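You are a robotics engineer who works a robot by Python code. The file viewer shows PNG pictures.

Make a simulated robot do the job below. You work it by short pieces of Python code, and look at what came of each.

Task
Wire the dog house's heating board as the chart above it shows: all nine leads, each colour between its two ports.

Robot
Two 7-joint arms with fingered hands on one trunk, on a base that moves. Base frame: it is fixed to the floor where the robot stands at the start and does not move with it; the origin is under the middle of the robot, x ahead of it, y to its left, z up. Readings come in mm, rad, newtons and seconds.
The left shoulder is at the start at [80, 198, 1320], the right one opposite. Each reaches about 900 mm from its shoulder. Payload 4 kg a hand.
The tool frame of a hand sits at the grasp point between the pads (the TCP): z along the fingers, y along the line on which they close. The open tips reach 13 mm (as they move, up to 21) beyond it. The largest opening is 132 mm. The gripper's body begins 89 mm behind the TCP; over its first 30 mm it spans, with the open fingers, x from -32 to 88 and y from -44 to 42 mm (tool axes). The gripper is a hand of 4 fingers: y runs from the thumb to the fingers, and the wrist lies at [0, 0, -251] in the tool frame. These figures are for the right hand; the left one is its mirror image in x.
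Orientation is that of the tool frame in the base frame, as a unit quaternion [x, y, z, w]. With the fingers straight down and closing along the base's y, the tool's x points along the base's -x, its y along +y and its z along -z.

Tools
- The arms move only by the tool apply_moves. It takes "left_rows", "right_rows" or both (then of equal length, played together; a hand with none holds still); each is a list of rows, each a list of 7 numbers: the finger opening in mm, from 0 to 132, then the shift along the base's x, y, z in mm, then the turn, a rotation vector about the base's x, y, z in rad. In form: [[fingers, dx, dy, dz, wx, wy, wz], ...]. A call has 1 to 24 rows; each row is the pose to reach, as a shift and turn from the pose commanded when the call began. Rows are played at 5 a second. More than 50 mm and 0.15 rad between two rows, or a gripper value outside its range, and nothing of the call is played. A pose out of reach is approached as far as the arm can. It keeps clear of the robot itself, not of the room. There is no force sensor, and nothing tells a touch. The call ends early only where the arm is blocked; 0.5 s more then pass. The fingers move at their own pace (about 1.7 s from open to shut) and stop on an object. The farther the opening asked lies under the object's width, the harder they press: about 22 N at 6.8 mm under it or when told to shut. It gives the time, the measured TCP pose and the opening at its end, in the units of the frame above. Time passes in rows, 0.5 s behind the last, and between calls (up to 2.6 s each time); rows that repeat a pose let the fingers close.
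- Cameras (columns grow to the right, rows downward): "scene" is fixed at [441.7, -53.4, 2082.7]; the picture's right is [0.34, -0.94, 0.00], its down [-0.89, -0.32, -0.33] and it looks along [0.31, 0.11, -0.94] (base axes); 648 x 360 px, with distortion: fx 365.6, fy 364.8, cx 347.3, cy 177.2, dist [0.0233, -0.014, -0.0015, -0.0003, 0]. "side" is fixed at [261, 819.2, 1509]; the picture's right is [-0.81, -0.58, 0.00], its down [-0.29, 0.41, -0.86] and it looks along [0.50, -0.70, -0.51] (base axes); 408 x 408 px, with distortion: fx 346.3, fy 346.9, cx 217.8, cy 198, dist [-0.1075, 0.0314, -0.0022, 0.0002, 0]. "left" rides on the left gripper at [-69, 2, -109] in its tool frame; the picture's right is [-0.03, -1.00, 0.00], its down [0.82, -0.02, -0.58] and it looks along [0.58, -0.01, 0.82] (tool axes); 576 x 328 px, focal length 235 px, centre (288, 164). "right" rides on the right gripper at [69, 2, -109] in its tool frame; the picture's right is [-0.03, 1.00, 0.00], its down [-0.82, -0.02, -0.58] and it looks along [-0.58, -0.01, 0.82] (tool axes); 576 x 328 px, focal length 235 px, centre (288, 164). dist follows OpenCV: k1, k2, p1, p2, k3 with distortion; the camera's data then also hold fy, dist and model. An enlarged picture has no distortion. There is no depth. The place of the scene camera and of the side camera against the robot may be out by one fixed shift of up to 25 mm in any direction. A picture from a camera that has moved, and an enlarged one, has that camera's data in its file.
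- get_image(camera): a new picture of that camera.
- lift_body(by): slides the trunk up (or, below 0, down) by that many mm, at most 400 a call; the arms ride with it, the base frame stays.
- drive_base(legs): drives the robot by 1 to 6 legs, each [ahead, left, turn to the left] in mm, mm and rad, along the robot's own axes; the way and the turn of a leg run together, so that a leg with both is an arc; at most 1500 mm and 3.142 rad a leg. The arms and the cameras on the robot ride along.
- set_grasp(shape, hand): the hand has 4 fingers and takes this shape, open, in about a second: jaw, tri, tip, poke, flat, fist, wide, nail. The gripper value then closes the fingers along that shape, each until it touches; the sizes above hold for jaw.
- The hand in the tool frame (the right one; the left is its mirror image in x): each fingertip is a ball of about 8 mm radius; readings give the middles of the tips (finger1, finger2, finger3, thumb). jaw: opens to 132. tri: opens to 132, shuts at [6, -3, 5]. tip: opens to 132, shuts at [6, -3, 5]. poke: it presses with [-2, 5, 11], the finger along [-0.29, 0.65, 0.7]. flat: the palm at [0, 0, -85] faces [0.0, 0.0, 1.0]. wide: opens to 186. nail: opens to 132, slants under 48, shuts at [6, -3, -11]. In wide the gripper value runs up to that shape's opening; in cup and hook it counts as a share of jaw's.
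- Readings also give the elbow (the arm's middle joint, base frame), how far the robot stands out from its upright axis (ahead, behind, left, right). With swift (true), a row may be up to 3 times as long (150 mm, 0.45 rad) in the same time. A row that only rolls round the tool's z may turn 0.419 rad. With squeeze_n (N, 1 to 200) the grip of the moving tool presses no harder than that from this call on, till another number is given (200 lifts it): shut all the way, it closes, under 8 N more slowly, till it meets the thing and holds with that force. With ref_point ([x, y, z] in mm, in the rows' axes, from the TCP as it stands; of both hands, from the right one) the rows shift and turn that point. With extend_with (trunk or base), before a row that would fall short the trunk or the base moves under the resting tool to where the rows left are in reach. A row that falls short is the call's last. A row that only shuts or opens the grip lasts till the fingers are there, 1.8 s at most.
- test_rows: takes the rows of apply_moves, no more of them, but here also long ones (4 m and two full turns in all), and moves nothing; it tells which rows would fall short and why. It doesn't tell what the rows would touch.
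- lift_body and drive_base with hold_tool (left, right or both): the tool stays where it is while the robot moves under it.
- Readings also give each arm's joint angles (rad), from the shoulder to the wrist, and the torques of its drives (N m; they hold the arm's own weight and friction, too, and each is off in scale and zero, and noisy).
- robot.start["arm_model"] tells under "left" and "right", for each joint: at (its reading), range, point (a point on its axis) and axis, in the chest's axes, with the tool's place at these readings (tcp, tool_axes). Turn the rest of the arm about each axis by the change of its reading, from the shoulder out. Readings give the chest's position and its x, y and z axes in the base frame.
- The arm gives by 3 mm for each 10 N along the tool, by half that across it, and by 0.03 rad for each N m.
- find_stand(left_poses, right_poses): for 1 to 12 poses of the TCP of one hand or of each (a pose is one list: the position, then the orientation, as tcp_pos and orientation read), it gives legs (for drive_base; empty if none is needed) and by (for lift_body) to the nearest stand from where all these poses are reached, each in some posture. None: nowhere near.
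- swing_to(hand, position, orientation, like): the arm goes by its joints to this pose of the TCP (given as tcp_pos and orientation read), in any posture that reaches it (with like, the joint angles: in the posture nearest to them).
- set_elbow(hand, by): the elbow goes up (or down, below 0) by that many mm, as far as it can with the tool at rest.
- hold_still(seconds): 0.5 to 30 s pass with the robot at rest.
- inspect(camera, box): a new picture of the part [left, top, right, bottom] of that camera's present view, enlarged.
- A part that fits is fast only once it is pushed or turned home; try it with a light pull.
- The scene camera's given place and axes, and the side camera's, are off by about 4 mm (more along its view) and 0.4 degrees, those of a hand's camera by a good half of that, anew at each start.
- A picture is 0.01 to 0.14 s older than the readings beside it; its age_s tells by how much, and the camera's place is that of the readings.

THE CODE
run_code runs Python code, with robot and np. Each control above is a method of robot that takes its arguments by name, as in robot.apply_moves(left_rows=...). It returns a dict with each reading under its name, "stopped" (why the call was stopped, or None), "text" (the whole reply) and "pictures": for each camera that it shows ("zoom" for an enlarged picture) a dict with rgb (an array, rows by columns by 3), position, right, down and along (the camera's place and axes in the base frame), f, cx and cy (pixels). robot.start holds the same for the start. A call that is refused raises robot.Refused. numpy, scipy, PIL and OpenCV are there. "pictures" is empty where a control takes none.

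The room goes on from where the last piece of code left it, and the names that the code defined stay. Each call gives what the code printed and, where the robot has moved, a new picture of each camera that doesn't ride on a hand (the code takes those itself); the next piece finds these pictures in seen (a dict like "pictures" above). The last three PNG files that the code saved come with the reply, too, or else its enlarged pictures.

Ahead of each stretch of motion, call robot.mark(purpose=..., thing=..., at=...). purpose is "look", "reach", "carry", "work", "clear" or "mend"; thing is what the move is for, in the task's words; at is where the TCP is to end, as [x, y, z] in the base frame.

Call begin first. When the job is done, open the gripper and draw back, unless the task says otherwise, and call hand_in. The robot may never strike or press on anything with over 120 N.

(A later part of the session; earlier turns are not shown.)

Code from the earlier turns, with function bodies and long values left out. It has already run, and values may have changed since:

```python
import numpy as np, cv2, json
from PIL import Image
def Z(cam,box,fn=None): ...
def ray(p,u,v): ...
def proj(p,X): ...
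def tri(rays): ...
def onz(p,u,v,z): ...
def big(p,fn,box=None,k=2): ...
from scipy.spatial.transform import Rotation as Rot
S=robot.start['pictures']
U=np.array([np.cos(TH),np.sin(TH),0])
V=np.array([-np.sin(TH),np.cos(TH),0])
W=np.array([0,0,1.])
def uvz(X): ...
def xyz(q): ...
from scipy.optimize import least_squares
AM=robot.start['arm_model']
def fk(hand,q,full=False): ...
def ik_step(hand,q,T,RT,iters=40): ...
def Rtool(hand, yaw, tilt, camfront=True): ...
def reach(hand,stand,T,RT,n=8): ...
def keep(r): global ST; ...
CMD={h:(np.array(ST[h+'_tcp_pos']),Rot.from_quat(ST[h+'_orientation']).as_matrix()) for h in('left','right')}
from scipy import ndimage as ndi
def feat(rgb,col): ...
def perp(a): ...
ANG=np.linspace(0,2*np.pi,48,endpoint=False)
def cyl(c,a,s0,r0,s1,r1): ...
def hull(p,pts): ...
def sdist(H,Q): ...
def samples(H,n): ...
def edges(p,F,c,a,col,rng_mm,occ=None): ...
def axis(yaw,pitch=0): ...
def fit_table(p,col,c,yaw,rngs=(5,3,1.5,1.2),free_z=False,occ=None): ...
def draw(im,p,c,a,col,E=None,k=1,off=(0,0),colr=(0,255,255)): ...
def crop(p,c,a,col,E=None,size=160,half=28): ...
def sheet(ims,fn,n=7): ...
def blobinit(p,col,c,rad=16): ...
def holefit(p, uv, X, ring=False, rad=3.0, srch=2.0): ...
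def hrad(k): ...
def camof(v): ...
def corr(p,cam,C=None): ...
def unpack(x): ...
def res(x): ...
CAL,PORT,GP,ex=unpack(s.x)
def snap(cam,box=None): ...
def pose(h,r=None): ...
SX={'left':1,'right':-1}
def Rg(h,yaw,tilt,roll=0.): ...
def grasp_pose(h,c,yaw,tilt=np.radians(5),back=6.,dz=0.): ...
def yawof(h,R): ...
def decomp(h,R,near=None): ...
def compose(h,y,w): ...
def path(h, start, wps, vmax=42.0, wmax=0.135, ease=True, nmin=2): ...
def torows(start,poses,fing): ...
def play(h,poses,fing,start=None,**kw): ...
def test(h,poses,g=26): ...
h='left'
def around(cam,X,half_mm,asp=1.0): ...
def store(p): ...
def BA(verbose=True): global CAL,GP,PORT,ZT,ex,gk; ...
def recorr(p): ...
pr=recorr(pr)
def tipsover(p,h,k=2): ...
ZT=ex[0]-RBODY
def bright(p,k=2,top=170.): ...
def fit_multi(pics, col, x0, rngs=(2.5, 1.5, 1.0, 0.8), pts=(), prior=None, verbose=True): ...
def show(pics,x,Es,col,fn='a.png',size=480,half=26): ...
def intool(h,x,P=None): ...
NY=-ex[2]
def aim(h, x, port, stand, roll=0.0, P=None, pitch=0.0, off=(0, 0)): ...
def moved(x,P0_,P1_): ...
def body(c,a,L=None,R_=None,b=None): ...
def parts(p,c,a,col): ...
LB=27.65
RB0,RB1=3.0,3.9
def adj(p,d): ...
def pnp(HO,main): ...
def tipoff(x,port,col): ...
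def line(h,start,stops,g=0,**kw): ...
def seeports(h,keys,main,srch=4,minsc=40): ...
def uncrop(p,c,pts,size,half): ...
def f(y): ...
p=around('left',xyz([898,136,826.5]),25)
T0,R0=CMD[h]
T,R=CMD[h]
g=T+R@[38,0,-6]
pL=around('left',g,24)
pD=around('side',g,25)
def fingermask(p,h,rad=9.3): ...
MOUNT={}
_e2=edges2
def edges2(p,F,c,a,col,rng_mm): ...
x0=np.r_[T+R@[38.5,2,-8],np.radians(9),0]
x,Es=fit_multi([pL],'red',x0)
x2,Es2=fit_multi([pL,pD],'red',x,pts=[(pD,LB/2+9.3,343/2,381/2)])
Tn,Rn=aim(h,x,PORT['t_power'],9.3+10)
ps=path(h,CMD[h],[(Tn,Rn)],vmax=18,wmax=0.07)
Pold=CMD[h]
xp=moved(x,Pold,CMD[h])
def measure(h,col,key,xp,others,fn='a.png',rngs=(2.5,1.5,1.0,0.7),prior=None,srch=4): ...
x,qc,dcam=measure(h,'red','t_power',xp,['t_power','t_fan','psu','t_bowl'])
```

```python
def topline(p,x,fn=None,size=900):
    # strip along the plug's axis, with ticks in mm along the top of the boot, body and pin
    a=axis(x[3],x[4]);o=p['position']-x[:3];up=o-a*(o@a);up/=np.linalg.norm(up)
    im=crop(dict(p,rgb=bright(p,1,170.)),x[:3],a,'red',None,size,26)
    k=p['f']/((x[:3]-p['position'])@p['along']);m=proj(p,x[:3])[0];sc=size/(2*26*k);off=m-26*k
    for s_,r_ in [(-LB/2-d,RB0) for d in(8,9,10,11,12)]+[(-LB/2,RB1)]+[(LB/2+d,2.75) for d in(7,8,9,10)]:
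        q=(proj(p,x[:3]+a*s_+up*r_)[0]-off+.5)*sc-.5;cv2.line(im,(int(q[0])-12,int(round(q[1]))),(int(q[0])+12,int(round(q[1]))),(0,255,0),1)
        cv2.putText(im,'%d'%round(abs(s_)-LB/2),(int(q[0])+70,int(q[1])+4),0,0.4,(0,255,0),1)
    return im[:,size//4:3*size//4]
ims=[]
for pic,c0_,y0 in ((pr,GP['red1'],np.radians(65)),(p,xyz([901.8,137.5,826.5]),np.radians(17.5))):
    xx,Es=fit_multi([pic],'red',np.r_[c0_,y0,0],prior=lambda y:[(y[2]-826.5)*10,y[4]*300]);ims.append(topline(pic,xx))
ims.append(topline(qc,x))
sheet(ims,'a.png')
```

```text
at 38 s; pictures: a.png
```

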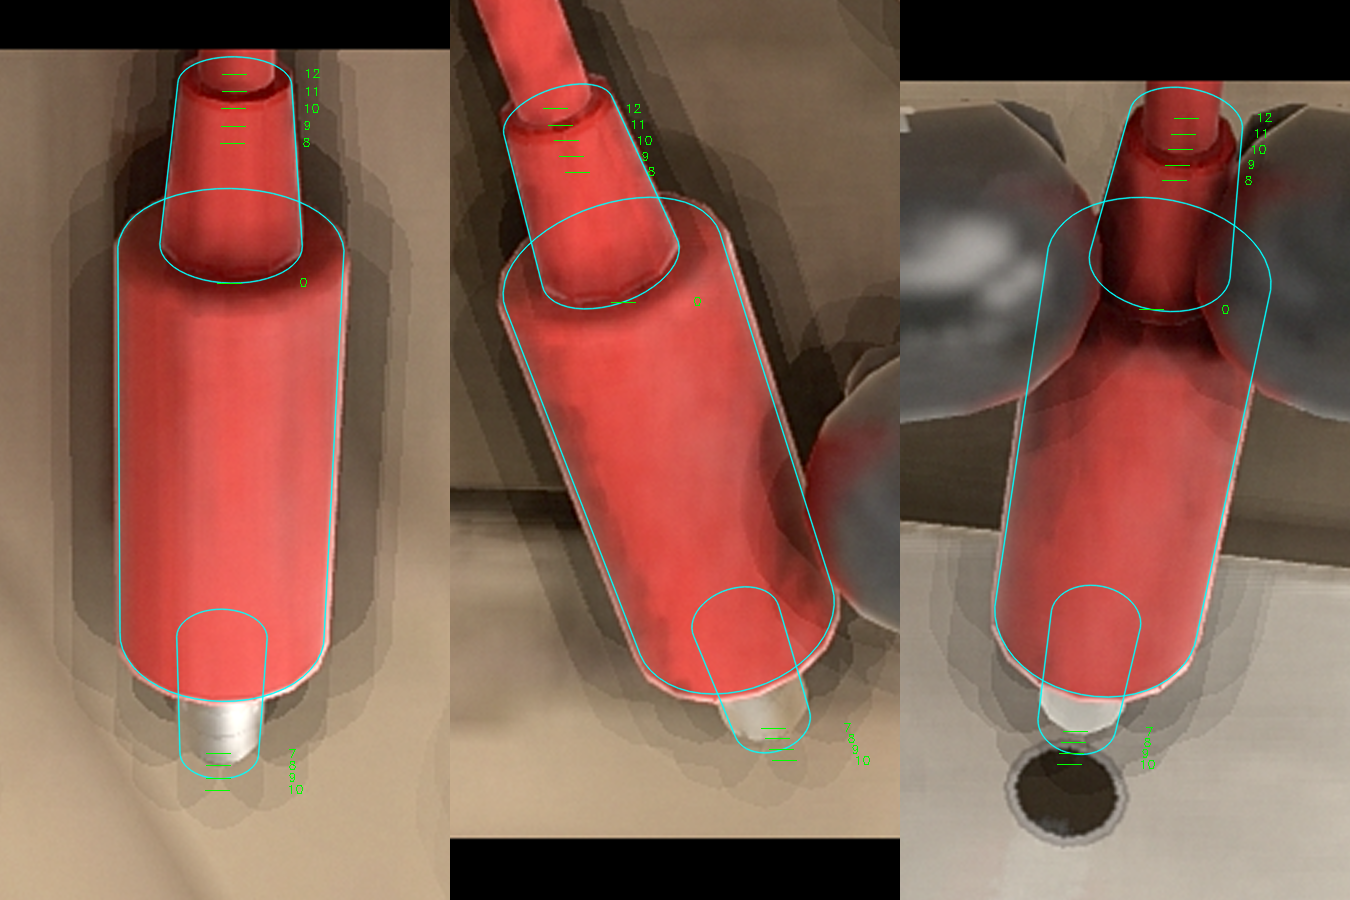

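```python
SRIM=10.4;LBOOT=10.2
def rimpts(p,c,a,s_=None,r_=None):
    o=p['position']-c;up=o-a*(o@a);up/=np.linalg.norm(up);sd=np.cross(a,up)
    return np.array([c-a*(LB/2+(SRIM if s_ is None else s_))+(r_ or RB0)*(np.cos(t)*up+np.sin(t)*sd) for t in(-.5,-.25,0,.25,.5)])
def findrim(p,c,a,rg):
    g=cv2.GaussianBlur(p['rgb'].astype(np.float32).sum(2),(0,0),0.6);ss=np.arange(SRIM+rg,SRIM-rg,-0.05)
    Q=np.array([proj(p,rimpts(p,c,a,s_)) for s_ in ss])
    v=ndi.map_coordinates(g,[Q[...,1],Q[...,0]],order=1,mode='nearest').mean(1)
    d=ndi.gaussian_filter1d(np.log(v+20),3,order=1,mode='nearest');j=np.argmax(d)
    return Q[j,2],d[j]
def fit_multi(pics,col,x0,rngs=(2.5,1.5,1.0,0.8),pts=(),prior=None,rim=True,wts=None):
    Fs=[feat(p['rgb'],col) for p in pics];x=np.array(x0,float);x0=x.copy();wts=wts or [1]*len(pics)
    for it,rg in enumerate(rngs):
        Es=[edges2(p,F,x[:3],axis(x[3],x[4]),col,rg) for p,F in zip(pics,Fs)]
        rm=None
        if rim is True and it>0: rm=findrim(pics[0],x[:3],axis(x[3],x[4]),3.0 if it<2 else 2.0)[0]
        elif rim is not True and rim is not False: rm=np.array(rim,float)
        def f(y):
            a=axis(y[3],y[4]);r=[]
            for p,(E,k),w_ in zip(pics,Es,wts):
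                Hs=parts(p,y[:3],a,col)
                for i in(0,1):
                    d=sdist(Hs[i],E[E[:,2]==i,:2])/k;sc=0.12*rg+0.1
                    r+=list(w_*(1 if i==0 else .6)*np.where(d<0,-sc*np.sqrt(np.log1p((d/sc)**2)),2*sc*np.sqrt(np.log1p((d/(2*sc))**2))))
            if rm is not None:
                q=proj(pics[0],rimpts(pics[0],y[:3],a)[2])[0];t=proj(pics[0],y[:3])[0]-q;t/=np.linalg.norm(t)
                r.append(2.5*((q-rm)@t)/Es[0][1])
            for p,s_,u_,v_ in pts:
                X=y[:3]+a*s_;r+=list(2*(proj(p,X)[0]-(u_,v_))*((X-p['position'])@p['along'])/p['f'])
            if prior is not None:r+=list(prior(y))
            r+=list((y-x0)*[.02,.02,.02,.3,.3])
            return np.array(r)
        s=least_squares(f,x,x_scale=[1,1,1,.05,.05]);x=s.x
    out=[E[:,:2] for E,k in Es]
    if rm is not None: out[0]=np.vstack([out[0],rm])
    return x,out
x1,Es=fit_multi([qc],'red',xp);print(uvz(x1[:3]).round(1),np.degrees(x1[3:]).round(1),intool(h,x1,CMD[h]),tipoff(x1,PORT['t_power'],'red'))
q2=around('side',x[:3],25);q2['mask']=fingermask(q2,h,8.3)
x2,Es=fit_multi([qc,q2],'red',x1);print(uvz(x2[:3]).round(1),np.degrees(x2[3:]).round(1),intool(h,x2,CMD[h]),tipoff(x2,PORT['t_power'],'red'))
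show([qc,q2],x2,Es,'red',size=620)
Image.fromarray(np.uint8(q2['rgb']*(1+0.8*q2['mask'][...,None]).clip(0,255))).save('b.png')
```

```text
[957.7 133.4 863.1] [0.9 3.3] (array([35.6,  1.8, -8.2]), array([6. , 0.5])) [-7.62 -0.07 -0.91]
[957.5 133.3 863.3] [1.  3.1] (array([35.3,  1.8, -8.4]), array([5.9, 0.7])) [-7.86 -0.06 -0.82]
at 38 s; pictures: a.png, b.png
```

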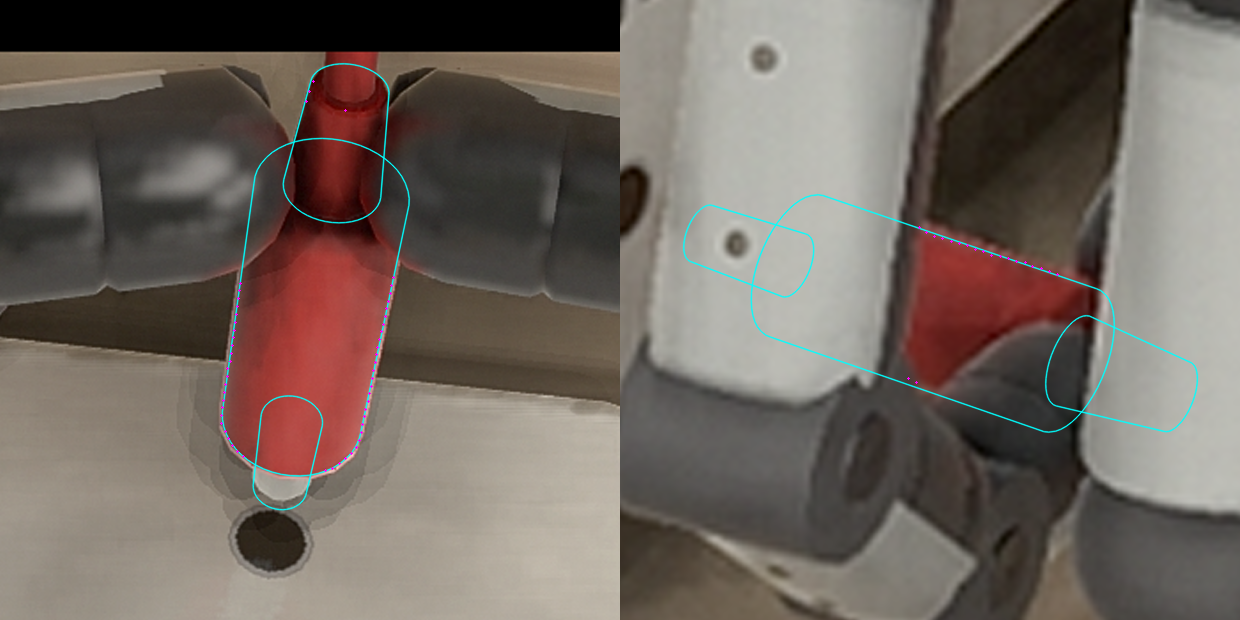

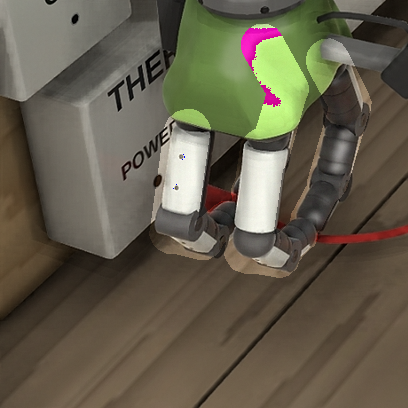

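```python
def force(h,tq0):
    q=np.array(ST[h+'_joint angles']);t,R,pts,axs=fk(h,q,True);Cx=np.array(ST['chest axes']).T
    J=np.cross(axs,t-pts)/1000.;dt=np.array(ST[h+'_joint torques'])-tq0
    w=np.array([1,.4,.6,1,3,4,4]);F=np.linalg.lstsq(J*w[:,None],dt*w,rcond=None)[0]
    return uvz(Cx@F).round(1)
P_=CMD[h];xin=x2.copy();pit=np.radians(1.5)
st=[aim(h,xin,PORT['t_power'],s_,P=P_,pitch=pit) for s_ in (13,10,7.5,5.5,4)]
robot.mark(purpose='work',thing='red plug into THERMOSTAT: POWER',at=(st[-1][0]+U*4).tolist())
tq0=np.array(ST['left_joint torques'])
play(h,st,0,start=P_);xp=moved(xin,P_,CMD[h])
print(ST['left_fingertips'],force(h,tq0))
def measure(h,col,key,xp,others,fn='a.png',rngs=(2.5,1.5,1.0,0.7),prior=None,srch=4,side=True,rim=True,main=None):
    dcam,HO=seeports(h,others,key,srch=srch)
    q=around(h,xp[:3]-U*1,27);m=fingermask(q,h);qc=adj(q,dcam);qc['mask']=m
    x,Es=fit_multi([qc],col,xp,rngs=rngs,prior=prior,rim=rim)
    print('plug',uvz(x[:3]).round(1),np.degrees(x[3:]).round(1),'tool',intool(h,x,CMD[h]),'tip',tipoff(x,PORT[key],col))
    q2=around('side',x[:3],25);q2['mask']=fingermask(q2,h,8.3);Es=Es+[None]
    if side:
        x2,Es2=fit_multi([qc,q2],col,x,rngs=(1.5,1,.7),prior=prior,rim=rim)
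        if len(Es2[1])>5:
            x,Es=x2,Es2;print('both',uvz(x[:3]).round(1),np.degrees(x[3:]).round(1),'tool',intool(h,x,CMD[h]),'tip',tipoff(x,PORT[key],col),len(Es2[1]))
    ims=[]
    for p_,E in zip((qc,q2),Es):
        pb=dict(p_,rgb=bright(p_,1,200. if col!='black' else 120.))
        H=proj(p_,PORT[key]+hrad(key)*(np.outer(np.cos(ANG),V)+np.outer(np.sin(ANG),W)));cv2.polylines(pb['rgb'],[np.int32(H*16)],True,(255,255,0),1,cv2.LINE_AA,4)
        ims.append(crop(pb,x[:3],axis(x[3],x[4]),col,E,600,36 if p_ is q2 else 27))
    sheet(ims,fn)
    return x,qc,dcam
x,qc,dcam=measure(h,'red','t_power',xp,['t_fan','psu','t_inside'])
```

```text
t 39.4 left [933.5 132.2 854.3] err [-2.2  0.  -0.8] [-0.1   0.51 -0.29] grip 0.8 q [ 0.17  0.56  0.3   0.87  0.73 -2.11 -0.92] chest [ 306. -152. 1316.]
[[-17.2, 5.2, -9.4], [17.8, 10.1, -12.3], [18.8, -11.0, -11.7], [-19.8, -7.8, -9.9]] [ 4.2 -0.5  1.3]
  t_fan 168 [0.8 0.6];  psu 83 [0. 1.]; cam [-0.2 -0.3 -0.4] [-0.07  0.05 -0.02] 0.1
plug [968.3 134.9 864.9] [-1.1  0.8] tool (array([33.1,  0.5, -8.5]), array([6.6, 1.4])) tip [ 2.94  0.7  -0.11]
both [967.8 134.9 865.3] [-1.2  0.6] tool (array([32.7,  0.5, -8.9]), array([6.8, 1.6])) tip [2.51 0.61 0.21] 23
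at 39 s; pictures: scene, side, a.png
```

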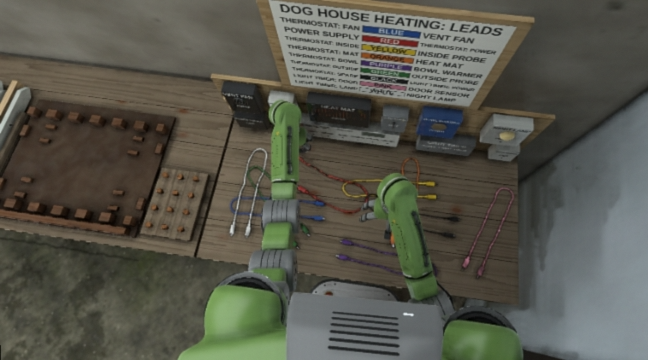

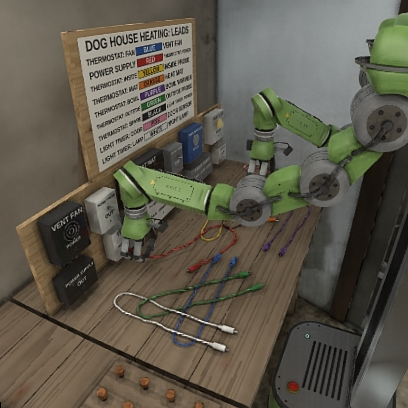

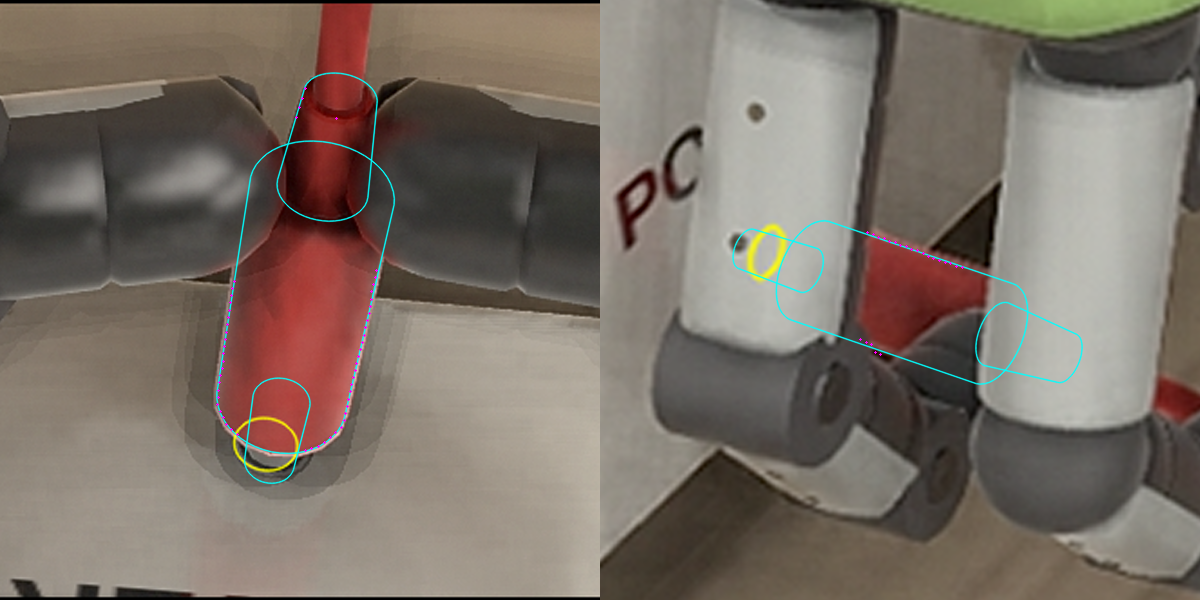

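```python
T0,R0=CMD[h];N_=axis(NY)
play(h,[(T0+N_*d,R0) for d in(2,4,6,7.5)],0,start=CMD[h])
print(ST['left_fingertips'],force(h,tq0))
xp=x.copy();xp[:3]+=N_*5
x,qc,dcam=measure(h,'red','t_power',xp,['t_fan','psu','t_inside'],srch=5)
```

```text
t 40.7 left [940.2 133.9 853.5] err [-2.9  1.7 -1.6] [-0.1   0.51 -0.29] grip 0.7 q [ 0.17  0.6   0.28  0.84  0.71 -2.07 -0.94] chest [ 304. -153. 1317.]
[[-17.2, 5.2, -9.4], [17.8, 10.1, -12.3], [18.6, -11.2, -11.5], [-19.8, -7.8, -9.9]] [ 7.6 -0.6  1.5]
  psu 82 [-0.8 -0.1]; cam [-0.2  0.2  0.2] [ 0.04 -0.01  0.04] 0.1
plug [975.5 135.3 863.7] [-2.4  2.2] tool (array([32.8,  0.1, -7.3]), array([ 8., -0.])) tip [10.13  0.52 -0.69]
both [974.1 135.1 865. ] [-2.2  1.2] tool (array([31.4,  0.1, -8.6]), array([7.8, 1. ])) tip [8.72 0.44 0.13] 24
at 41 s; pictures: scene, side, a.png
```

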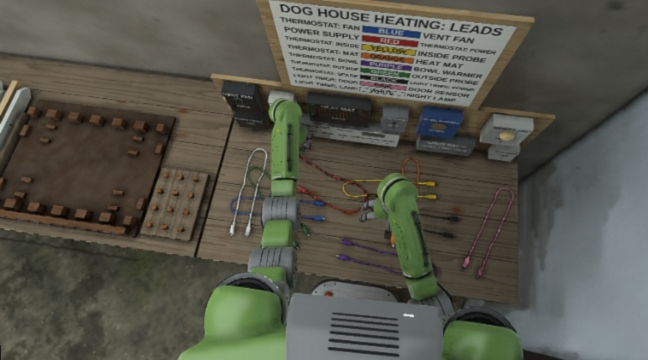

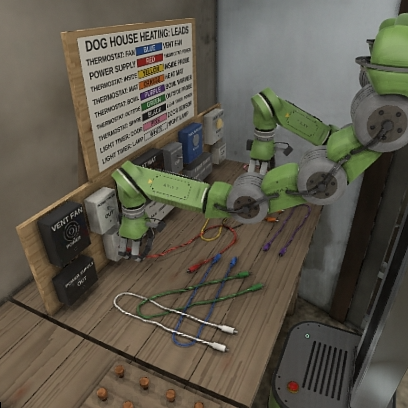

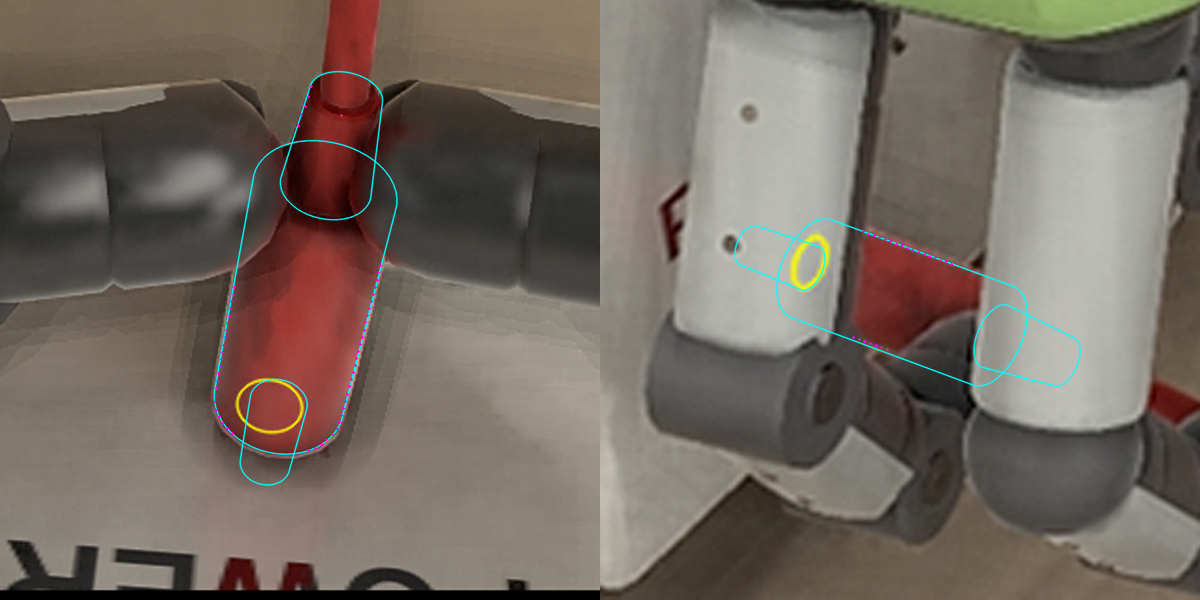

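```python
def textshift(pa,pb,roi):
    # how far the panel moved in the hand camera between two pictures (pixels)
    a=cv2.cvtColor(pa['rgb'],cv2.COLOR_RGB2GRAY).astype(np.float32);b=cv2.cvtColor(pb['rgb'],cv2.COLOR_RGB2GRAY).astype(np.float32)
    x0,y0,x1,y1=roi;r=cv2.matchTemplate(b,a[y0:y1,x0:x1],cv2.TM_CCOEFF_NORMED);j=np.unravel_index(r.argmax(),r.shape);return j[1]-x0,j[0]-y0,r.max()
box=[218,190,358,270];pa=snap('left',box)
T0,R0=CMD[h]
play(h,[(T0+N_*2.5,R0)],0,start=CMD[h]);print(force(h,tq0))
pb=snap('left',box);sheet([bright(pa,1),bright(pb,1)],'a.png');print(textshift(pa,pb,(150,170,430,260)),pa['f']/170)
```

```text
t 41.2 left [939.9 132.4 854. ] err [-5.7  0.3 -1.1] [ 0.01  0.5  -0.29] grip 0.7 q [ 0.16  0.61  0.27  0.83  0.7  -2.07 -0.94] chest [ 305. -153. 1317.]
[11.3 -0.4 -0.4]
(np.int64(2), np.int64(-1), np.float32(0.9840682)) 5.672941176470588
at 41 s; pictures: scene, side, a.png
```

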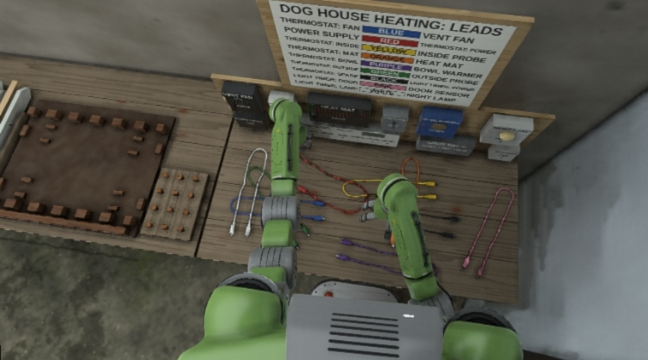

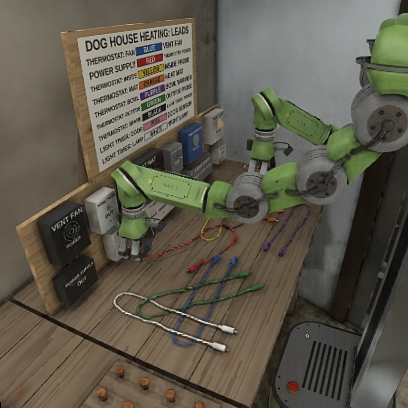

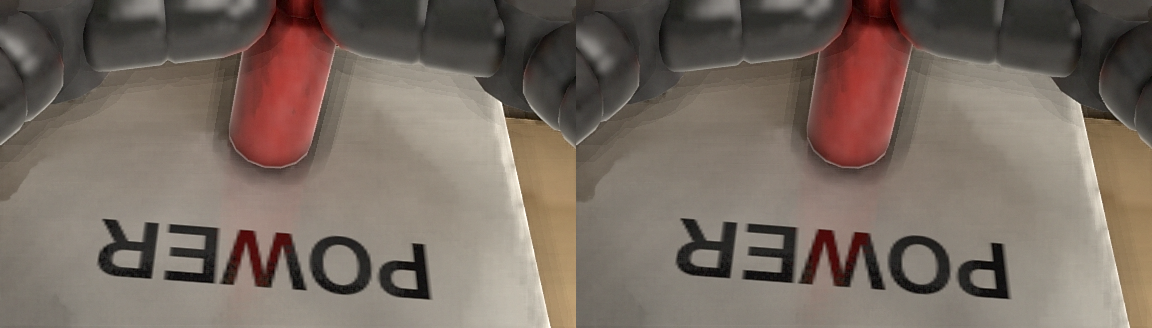

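```python
T0,R0=CMD[h]
play(h,[(T0-N_*4,R0),(T0-N_*7,R0)],0,start=CMD[h]);print(force(h,tq0))
pc=snap('left',box);sheet([bright(pb,1),bright(pc,1)],'a.png');print(textshift(pb,pc,(150,170,430,260)),textshift(pb,pc,(230,110,330,175)))
```

```text
t 42.0 left [939.  131.1 855.7] err [ 0.4 -1.1  0.6] [-0.12  0.28 -0.18] grip 0.1 q [ 0.16  0.58  0.3   0.85  0.72 -2.09 -0.93] chest [ 307. -153. 1316.]
[-2.9 -0.4  1.3]
(np.int64(6), np.int64(-2), np.float32(0.9756582)) (np.int64(3), np.int64(0), np.float32(0.89223397))
at 42 s; pictures: scene, side, a.png
```

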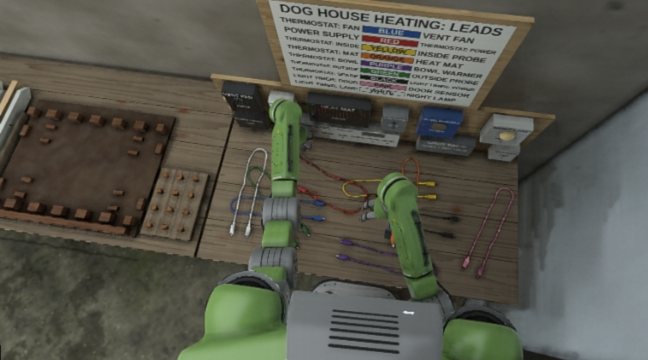

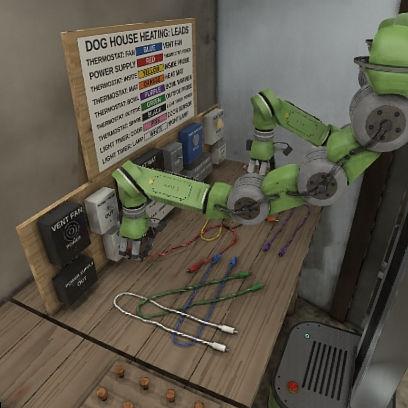

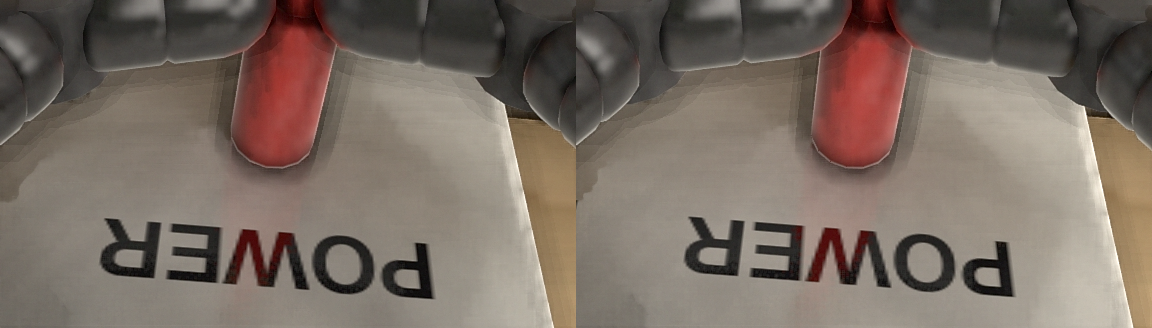

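```python
def topview(fn='a.png',u0=480,u1=1060,v0=-700,v1=420,sc=1.15,z=None,grid=True):
    # the table from the scene camera, rectified to the board frame (ahead is up)
    z=ZT+3 if z is None else z
    vv,uu=np.meshgrid(np.arange(v1,v0,-1/sc),np.arange(u1,u0,-1/sc));X=xyz(np.stack([uu,vv,0*uu+z],-1).reshape(-1,3))
    out=np.zeros(uu.shape+(3,),np.uint8).reshape(-1,3);full=snap('scene');q=proj(full,X);lo=np.clip(q.min(0),0,[648,360]);hi=np.clip(q.max(0),0,[648,360])
    bw=int(np.clip(648/max(sc*3.4,1),108,216));bh=bw*360//648
    for x0 in np.arange(lo[0],hi[0],bw-8):
        for y0 in np.arange(lo[1],hi[1],bh-8):
            x0=min(x0,648-bw);y0=min(y0,360-bh)
            sel=(q[:,0]>=x0+1)&(q[:,0]<x0+bw-1)&(q[:,1]>=y0+1)&(q[:,1]<y0+bh-1)
            if sel.sum()<50:continue
            p=snap('scene',[x0,y0,x0+bw,y0+bh]);m=proj(p,X[sel])
            ok=(m[:,0]>=0)&(m[:,0]<p['rgb'].shape[1]-1)&(m[:,1]>=0)&(m[:,1]<p['rgb'].shape[0]-1);idx=np.where(sel)[0][ok]
            out[idx]=np.stack([ndi.map_coordinates(p['rgb'][...,i],[m[ok,1],m[ok,0]],order=1) for i in range(3)],1)
    im=(np.clip(out.reshape(uu.shape+(3,))/190.,0,1)**0.85*255).astype(np.uint8)
    if grid:
        for v_ in range(int(np.ceil(v0/100))*100,v1,100):
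            x_=int((v1-v_)*sc);cv2.line(im,(x_,0),(x_,8),(0,255,255),1);cv2.putText(im,str(v_),(x_-12,20),0,0.4,(0,255,255),1)
            for u_ in range(int(np.ceil(u0/100))*100,u1,100):cv2.drawMarker(im,(x_,int((u1-u_)*sc)),(0,255,255),cv2.MARKER_CROSS,5)
        for u_ in range(int(np.ceil(u0/100))*100,u1,100):cv2.putText(im,str(u_),(2,int((u1-u_)*sc)+4),0,0.4,(0,255,255),1)
    Image.fromarray(im).save(fn);return im
topview()
big(snap('right'),'b.png',k=1.6)
```

```text
at 42 s; pictures: a.png, b.png
```

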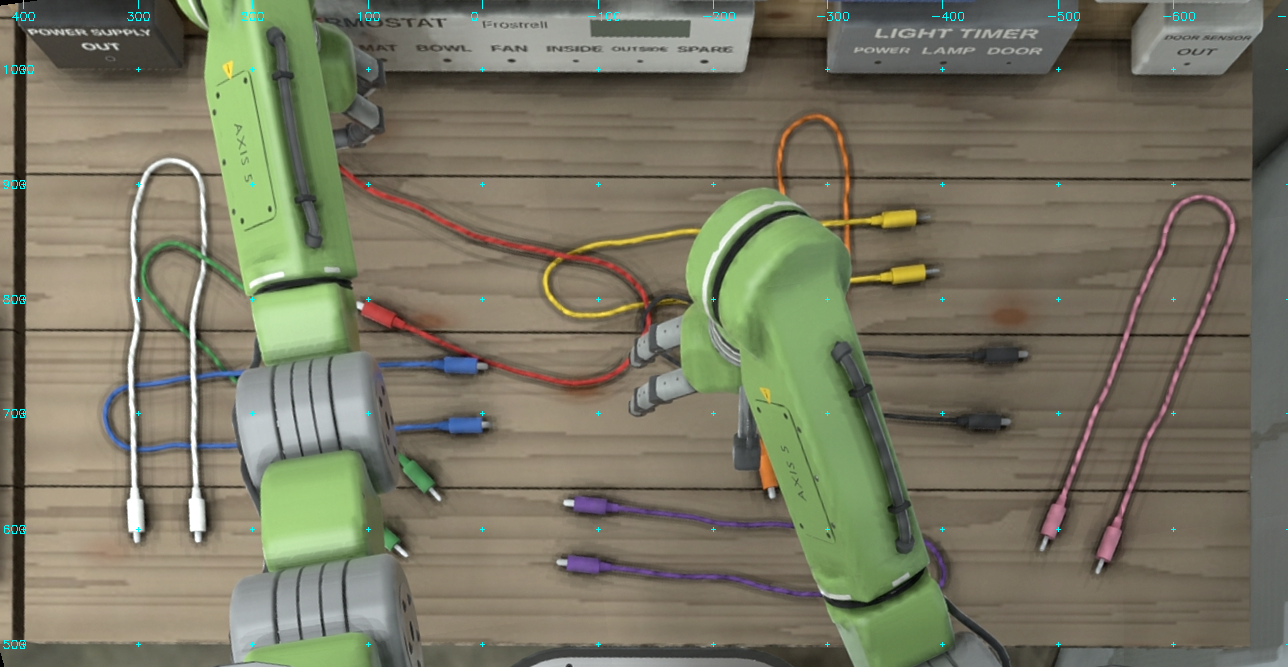

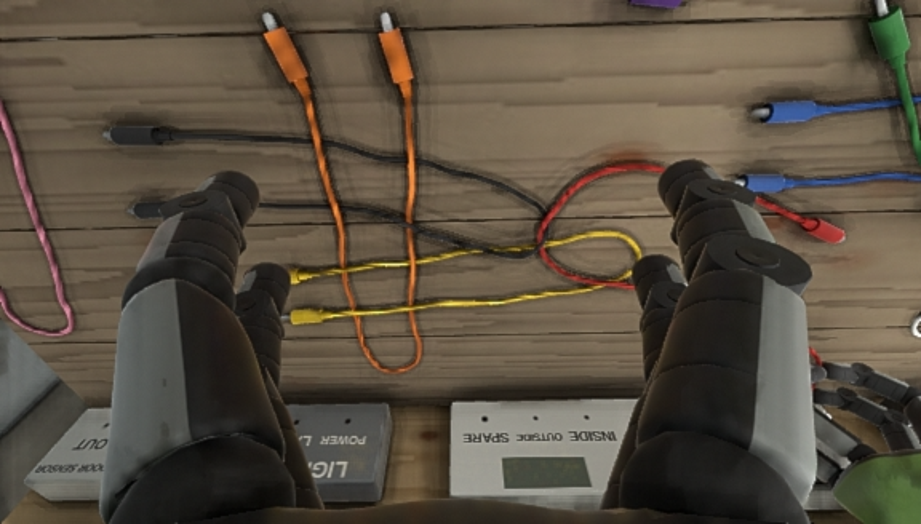

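```python
def play2(pl,gl,pr_,gr,sl=None,sr=None,**kw):
    n=max(len(pl),len(pr_));ex_=lambda L,g:(list(L)+[L[-1]]*(n-len(L)),([g]*n if np.isscalar(g) else list(g)+[g[-1]]*(n-len(g))))
    pl,gl=ex_(pl,gl);pr_,gr=ex_(pr_,gr);sl=sl or CMD['left'];sr=sr or CMD['right']
    k=int(np.ceil(n/24));cut=np.linspace(0,n,k+1).round().astype(int)
    for a,b in zip(cut[:-1],cut[1:]):
        r=keep(robot.apply_moves(left_rows=torows(sl,pl[a:b],gl[a:b]),right_rows=torows(sr,pr_[a:b],gr[a:b]),**kw));sl=pl[b-1];sr=pr_[b-1]
        e=[np.linalg.norm(pose(h_)[0]-s_[0]) for h_,s_ in(('left',sl),('right',sr))]
        if r['stopped'] or max(e)>8:print('STOP',r['stopped'],e);print(r['text']);return False
    CMD['left']=sl;CMD['right']=sr
    for h_ in('left','right'):print(r['t'],h_,uvz(pose(h_)[0]).round(1),uvz(pose(h_)[0]-CMD[h_][0]).round(1),r[h_+'_grip_width'],np.round(r[h_+'_joint angles'],2))
    return True
def locate(cam,col,q,yaw_deg,rad=14,z=None):
    c0=xyz([q[0],q[1],z or ZT+6.3]);p=around(cam,c0,30);c0=blobinit(p,col,c0,rad)
    f=fit_table(p,col,c0,np.radians(yaw_deg),rngs=(4,2.5,1.5,1))
    x,e,E=f;print(cam,col,uvz(x[:3]).round(1),np.degrees(x[3]).round(1),'rms',round(e,2),len(E));return x,crop(dict(p,rgb=bright(p,1,200. if col!='black' else 110.)),x[:3],axis(x[3]),col,E,300,36)
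xy1,im=locate('scene','yellow',(870,-362),-82)
BACK=LB/2+6.0
Tg,Rg_=grasp_pose('left',xy1[:3],xy1[3],tilt=0,back=BACK)
print(uvz(Tg))
CMD['right']=pose('right')
T0,R0=CMD['left']
hov=Tg+W*(30+110)
psl=[(T0,R0)]*2+path('left',CMD['left'],[(T0+W*35-U*10,R0),(xyz([880,-60,965]),Rg('left',np.radians(-35),0)),(hov,Rg_)])
psr=path('right',CMD['right'],[(xyz([640,-520,1090]),Rg('right',np.radians(60),0))])
print(len(psl),len(psr))
r=robot.test_rows(left_rows=torows(CMD['left'],psl,20),right_rows=torows(CMD['right'],psr+[psr[-1]]*(len(psl)-len(psr)),132));print(r['text'])
```

```text
scene yellow [ 868.5 -361.9  826.5] -82.6 rms 0.44 73
[ 863.56510478 -324.38278365  817.62481766]
16 9
right hand would fall short: row 1, 2, 3, 4, 5, 6, 7, 8, 9, 10, 11, 12, 13, 14, 15, 16 (row 1: joint 3, 6 at its end (1 is at the shoulder); short by 19.0 mm and 0.052 rad; no clear posture reaches the last pose from here; it does with the base -141.0 mm ahead and 141.0 to the left; with extend_with the robot looks for a place from which the rows are in reach)
left fingertips at the last pose, as now bent (base frame): [[901.0, -127.0, 967.0], [908.0, -163.0, 969.0], [927.0, -156.0, 968.0], [913.0, -122.0, 967.0]]
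right fingertips at the last pose, as now bent (base frame): [[656.0, -374.0, 1085.0], [667.0, -340.0, 1085.0], [808.0, -386.0, 1085.0], [796.0, -420.0, 1085.0]]
at 42 s; pictures: scene, side, 241_zoom.png
```

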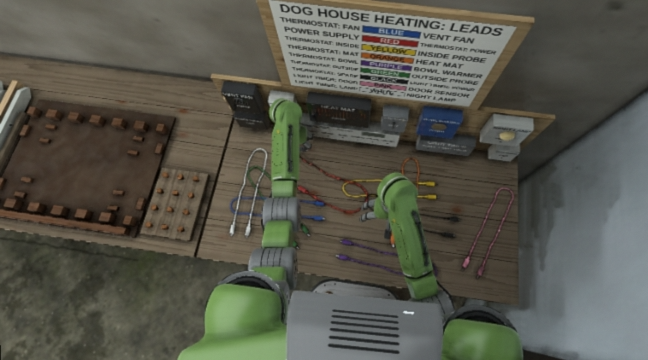

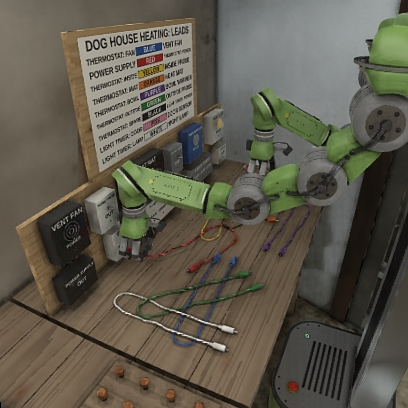

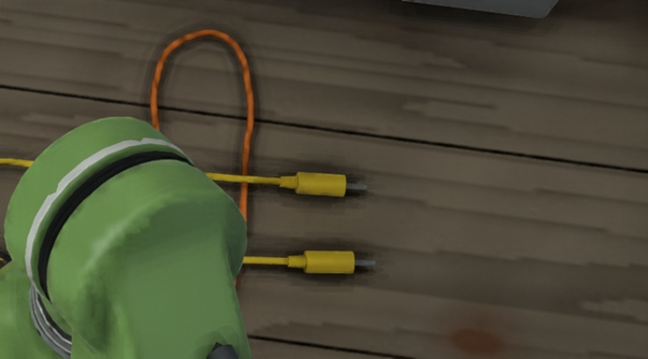

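```python
q2,q3,q4=np.meshgrid(np.linspace(-1.15,2.16,60),np.linspace(-.45,1.655,40),np.linspace(.04,2.56,50),indexing='ij')
m=AM['left'];P=np.array(m['point']);az=m['at'][0];e=np.array([np.cos(az),np.sin(az),0])
pl_=lambda v:complex(v@e,v[2])
l1,l2,l3=pl_(P[2]-P[1]),pl_(P[3]-P[2]),pl_(P[5]-P[3]);a2,a3,a4=q2-m['at'][1],q3-m['at'][2],q4-m['at'][3]
w=l1*np.exp(1j*a2)+l2*np.exp(1j*(a2+a3))+l3*np.exp(1j*(a2+a3+a4))
fp=np.angle(pl_(-np.array(m['axis'][4])))+a2+a3+a4
print(abs(l1),abs(l2),abs(l3),np.degrees(np.angle(pl_(-np.array(m['axis'][4])))))
ok=(fp<np.radians(27.5))&(fp>-1.3)
for r_ in range(150,660,40):
    s_=ok&(abs(w.real-r_)<6)
    if s_.any():print(r_,'TCP z - chest z from',round(w.imag[s_].min()-251),'to',round(w.imag[s_].max()-251))
```

```text
167.90553745007938 171.7825659389295 307.2165847670253 27.012516048404677
150 TCP z - chest z from -881 to -395
190 TCP z - chest z from -870 to -382
230 TCP z - chest z from -857 to -357
270 TCP z - chest z from -841 to -345
310 TCP z - chest z from -820 to -356
350 TCP z - chest z from -797 to -341
390 TCP z - chest z from -770 to -318
430 TCP z - chest z from -737 to -300
470 TCP z - chest z from -698 to -226
510 TCP z - chest z from -656 to -204
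550 TCP z - chest z from -600 to -164
590 TCP z - chest z from -528 to 17
630 TCP z - chest z from -417 to -83
at 42 s; pictures: none, as the robot has not moved
```

```python
hov=Tg+W*(30+80)
psl=[(T0,R0)]*2+path('left',CMD['left'],[(T0+W*35-U*10,R0),(xyz([885,-60,935]),Rg('left',np.radians(-35),0)),(hov,Rg_)])
psr=path('right',CMD['right'],[(xyz([720,-380,984]),Rg('right',np.radians(15),0)),(xyz([715,-555,984]),Rg('right',np.radians(30),0))])
r=robot.test_rows(left_rows=torows(CMD['left'],psl,20),right_rows=torows(CMD['right'],psr+[psr[-1]]*(len(psl)-len(psr)),132));print(r['text'])
if 'every row is in reach' in r['text'] and 'fall short' not in r['text']:
    robot.mark(purpose='reach',thing='yellow lead, first plug',at=Tg.tolist())
    play2(psl,19,psr,132)
    b4={h_:pose(h_) for h_ in CMD}
    r=keep(robot.lift_body(by=-80));print(uvz(r['chest position']),[uvz(pose(h_)[0]).round(1) for h_ in CMD])
    for h_ in CMD:CMD[h_]=(CMD[h_][0]-W*80,CMD[h_][1])
    big(snap('left'),'a.png',k=1.6)
    Image.fromarray(bright(around('side',PORT['t_power']-U*20,25))).save('b.png')
```

```text
right hand would fall short: row 6 (row 6: the arm would meet the robot's body; short by 26.0 mm and 0.035 rad; another posture of the arm reaches the last pose; with extend_with the robot looks for a place from which the rows are in reach)
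left fingertips at the last pose, as now bent (base frame): [[901.0, -127.0, 937.0], [908.0, -163.0, 939.0], [927.0, -156.0, 938.0], [913.0, -122.0, 937.0]]
right fingertips at the last pose, as now bent (base frame): [[750.0, -356.0, 979.0], [776.0, -332.0, 979.0], [875.0, -442.0, 979.0], [848.0, -466.0, 979.0]]
at 42 s; pictures: scene, side
```

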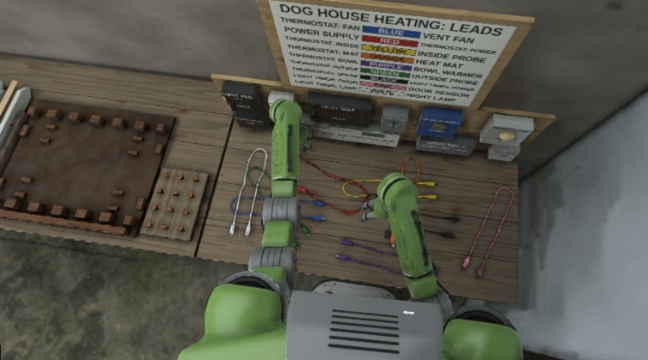

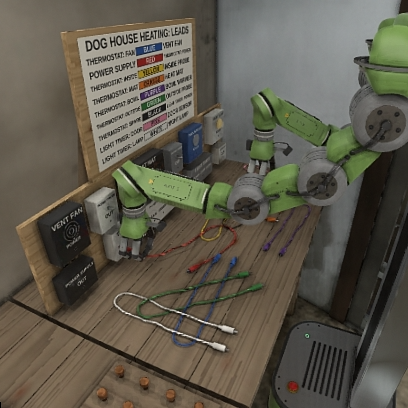

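```python
def ok2(pl,gl,pr_,gr):
    n=max(len(pl),len(pr_));pl=list(pl)+[pl[-1]]*(n-len(pl));pr_=list(pr_)+[pr_[-1]]*(n-len(pr_))
    idx=np.unique(np.linspace(0,n-1,min(24,n)).round().astype(int))
    r=robot.test_rows(left_rows=torows(CMD['left'],[pl[i] for i in idx],gl),right_rows=torows(CMD['right'],[pr_[i] for i in idx],gr))
    good='fall short' not in r['text']
    if not good:print(r['text'])
    return good
psr=path('right',CMD['right'],[(xyz([765,-380,980]),Rg('right',np.radians(15),0)),(xyz([790,-550,976]),Rg('right',np.radians(30),0))])
if ok2(psl,19,psr,132):
    robot.mark(purpose='reach',thing='yellow lead, first plug',at=Tg.tolist())
    play2(psl,19,psr,132)
    r=keep(robot.lift_body(by=-80));print(uvz(r['chest position']),[uvz(pose(h_)[0]).round(1) for h_ in CMD])
    for h_ in CMD:CMD[h_]=(CMD[h_][0]-W*80,CMD[h_][1])
    big(snap('left'),'a.png',k=1.6)
    Image.fromarray(bright(around('side',PORT['t_power']-U*20,25))).save('b.png')
```

```text
46.4 left [ 863.5 -324.3  926.6] [-0.1  0.1 -1. ] 18.9 [-0.65  0.91  0.15  0.69  0.78 -2.2  -1.58]
46.4 right [ 789.1 -550.   977.4] [-0.9  0.   1.4] 132.0 [ 0.45 -0.11  1.49  0.58  2.12  2.55 -0.44]
[ 306.95312018 -155.23643907 1232.9       ] [array([ 863.7, -325.4,  847.3]), array([ 788.6, -550.6,  896.4])]
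at 48 s; pictures: scene, side, a.png, b.png
```

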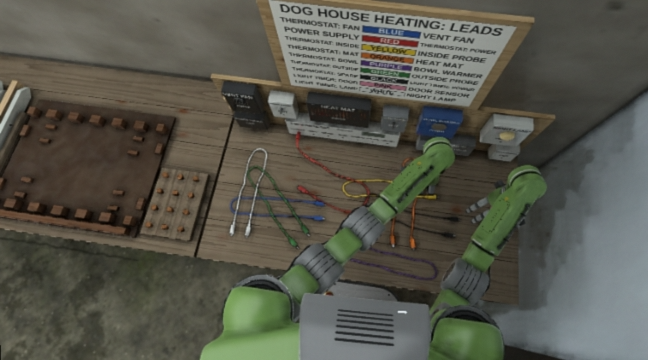

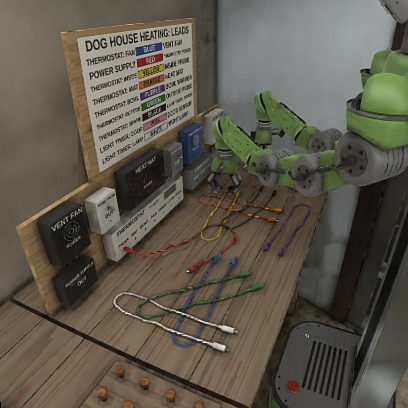

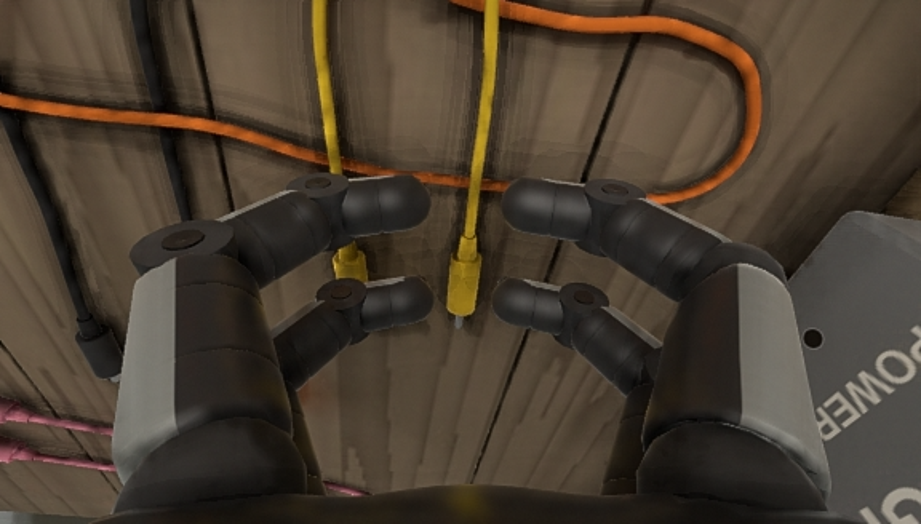

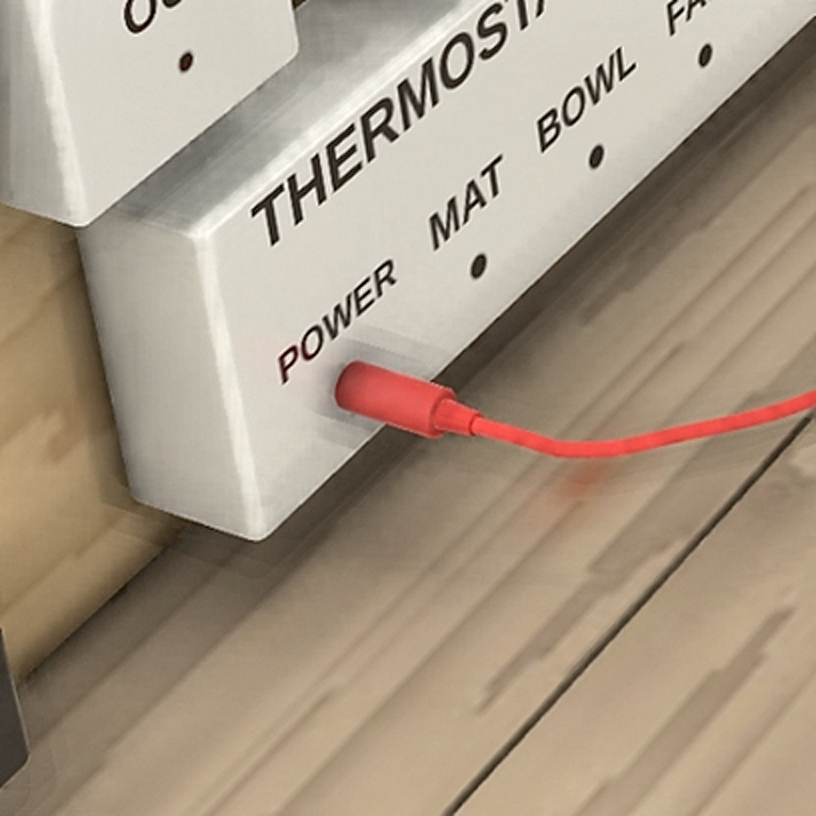

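```python
def seated(key,col,cams=('side','scene'),gap0=0.,size=300):
    x0=np.r_[PORT[key]-axis(NY)*(LB/2+gap0),NY,0];out=[];ims=[]
    for cam in cams:
        p=around(cam,x0[:3],25)
        def pri(y):
            t=uvz(y[:3]+axis(y[3],y[4])*LB/2-PORT[key]);return [t[1]/0.15,t[2]/0.15,(y[3]-NY)/0.1,y[4]/0.1]
        x,Es=fit_multi([p],col,x0,rngs=(2.5,1.5,1),prior=pri,rim=False)
        gap=-uvz(x[:3]+axis(x[3],x[4])*LB/2-PORT[key])[0];out.append((cam,round(gap,1),np.degrees(x[3:]).round(1).tolist(),len(Es[0])))
        im=crop(dict(p,rgb=bright(p,1,200. if col!='black' else 120.)),x0[:3],axis(NY),col,None,size,30);cv2.putText(im,key,(4,14),0,0.5,(255,255,0),1);ims.append(im)
    print(key,col,out);return ims
ims=seated('t_power','red')
xy,im=locate('left','yellow',uvz(xy1[:3]),-82,rad=6);ims.append(im)
p=snap('left');a=axis(xy[3]);sd=np.cross(W,a)
for uv in((430,181),(470,185),(500,186),(350,166),(660,197)):
    X=onz(p,uv[0]/1.6,uv[1]/1.6,ZT+2);print('orange: behind',round(-(X-xy[:3])@a,1),'side',round((X-xy[:3])@sd,1))
X=onz(p,349/1.6,248/1.6,ZT+6.3);print('y2 boot',round(-(X-xy[:3])@a,1),round((X-xy[:3])@sd,1))
sheet(ims,'a.png')
```

```text
t_power red [('side', np.float64(0.4), [-0.6, -0.6], 101), ('scene', np.float64(0.4), [0.8, -2.3], 106)]
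left yellow [ 869.4 -360.1  826.5] -86.5 rms 0.49 72
orange: behind 43.8 side -17.2
orange: behind 43.6 side -1.9
orange: behind 44.3 side 9.6
orange: behind 46.9 side -47.0
orange: behind 45.6 side 71.9
y2 boot 13.2 -49.0
at 48 s; pictures: a.png
```

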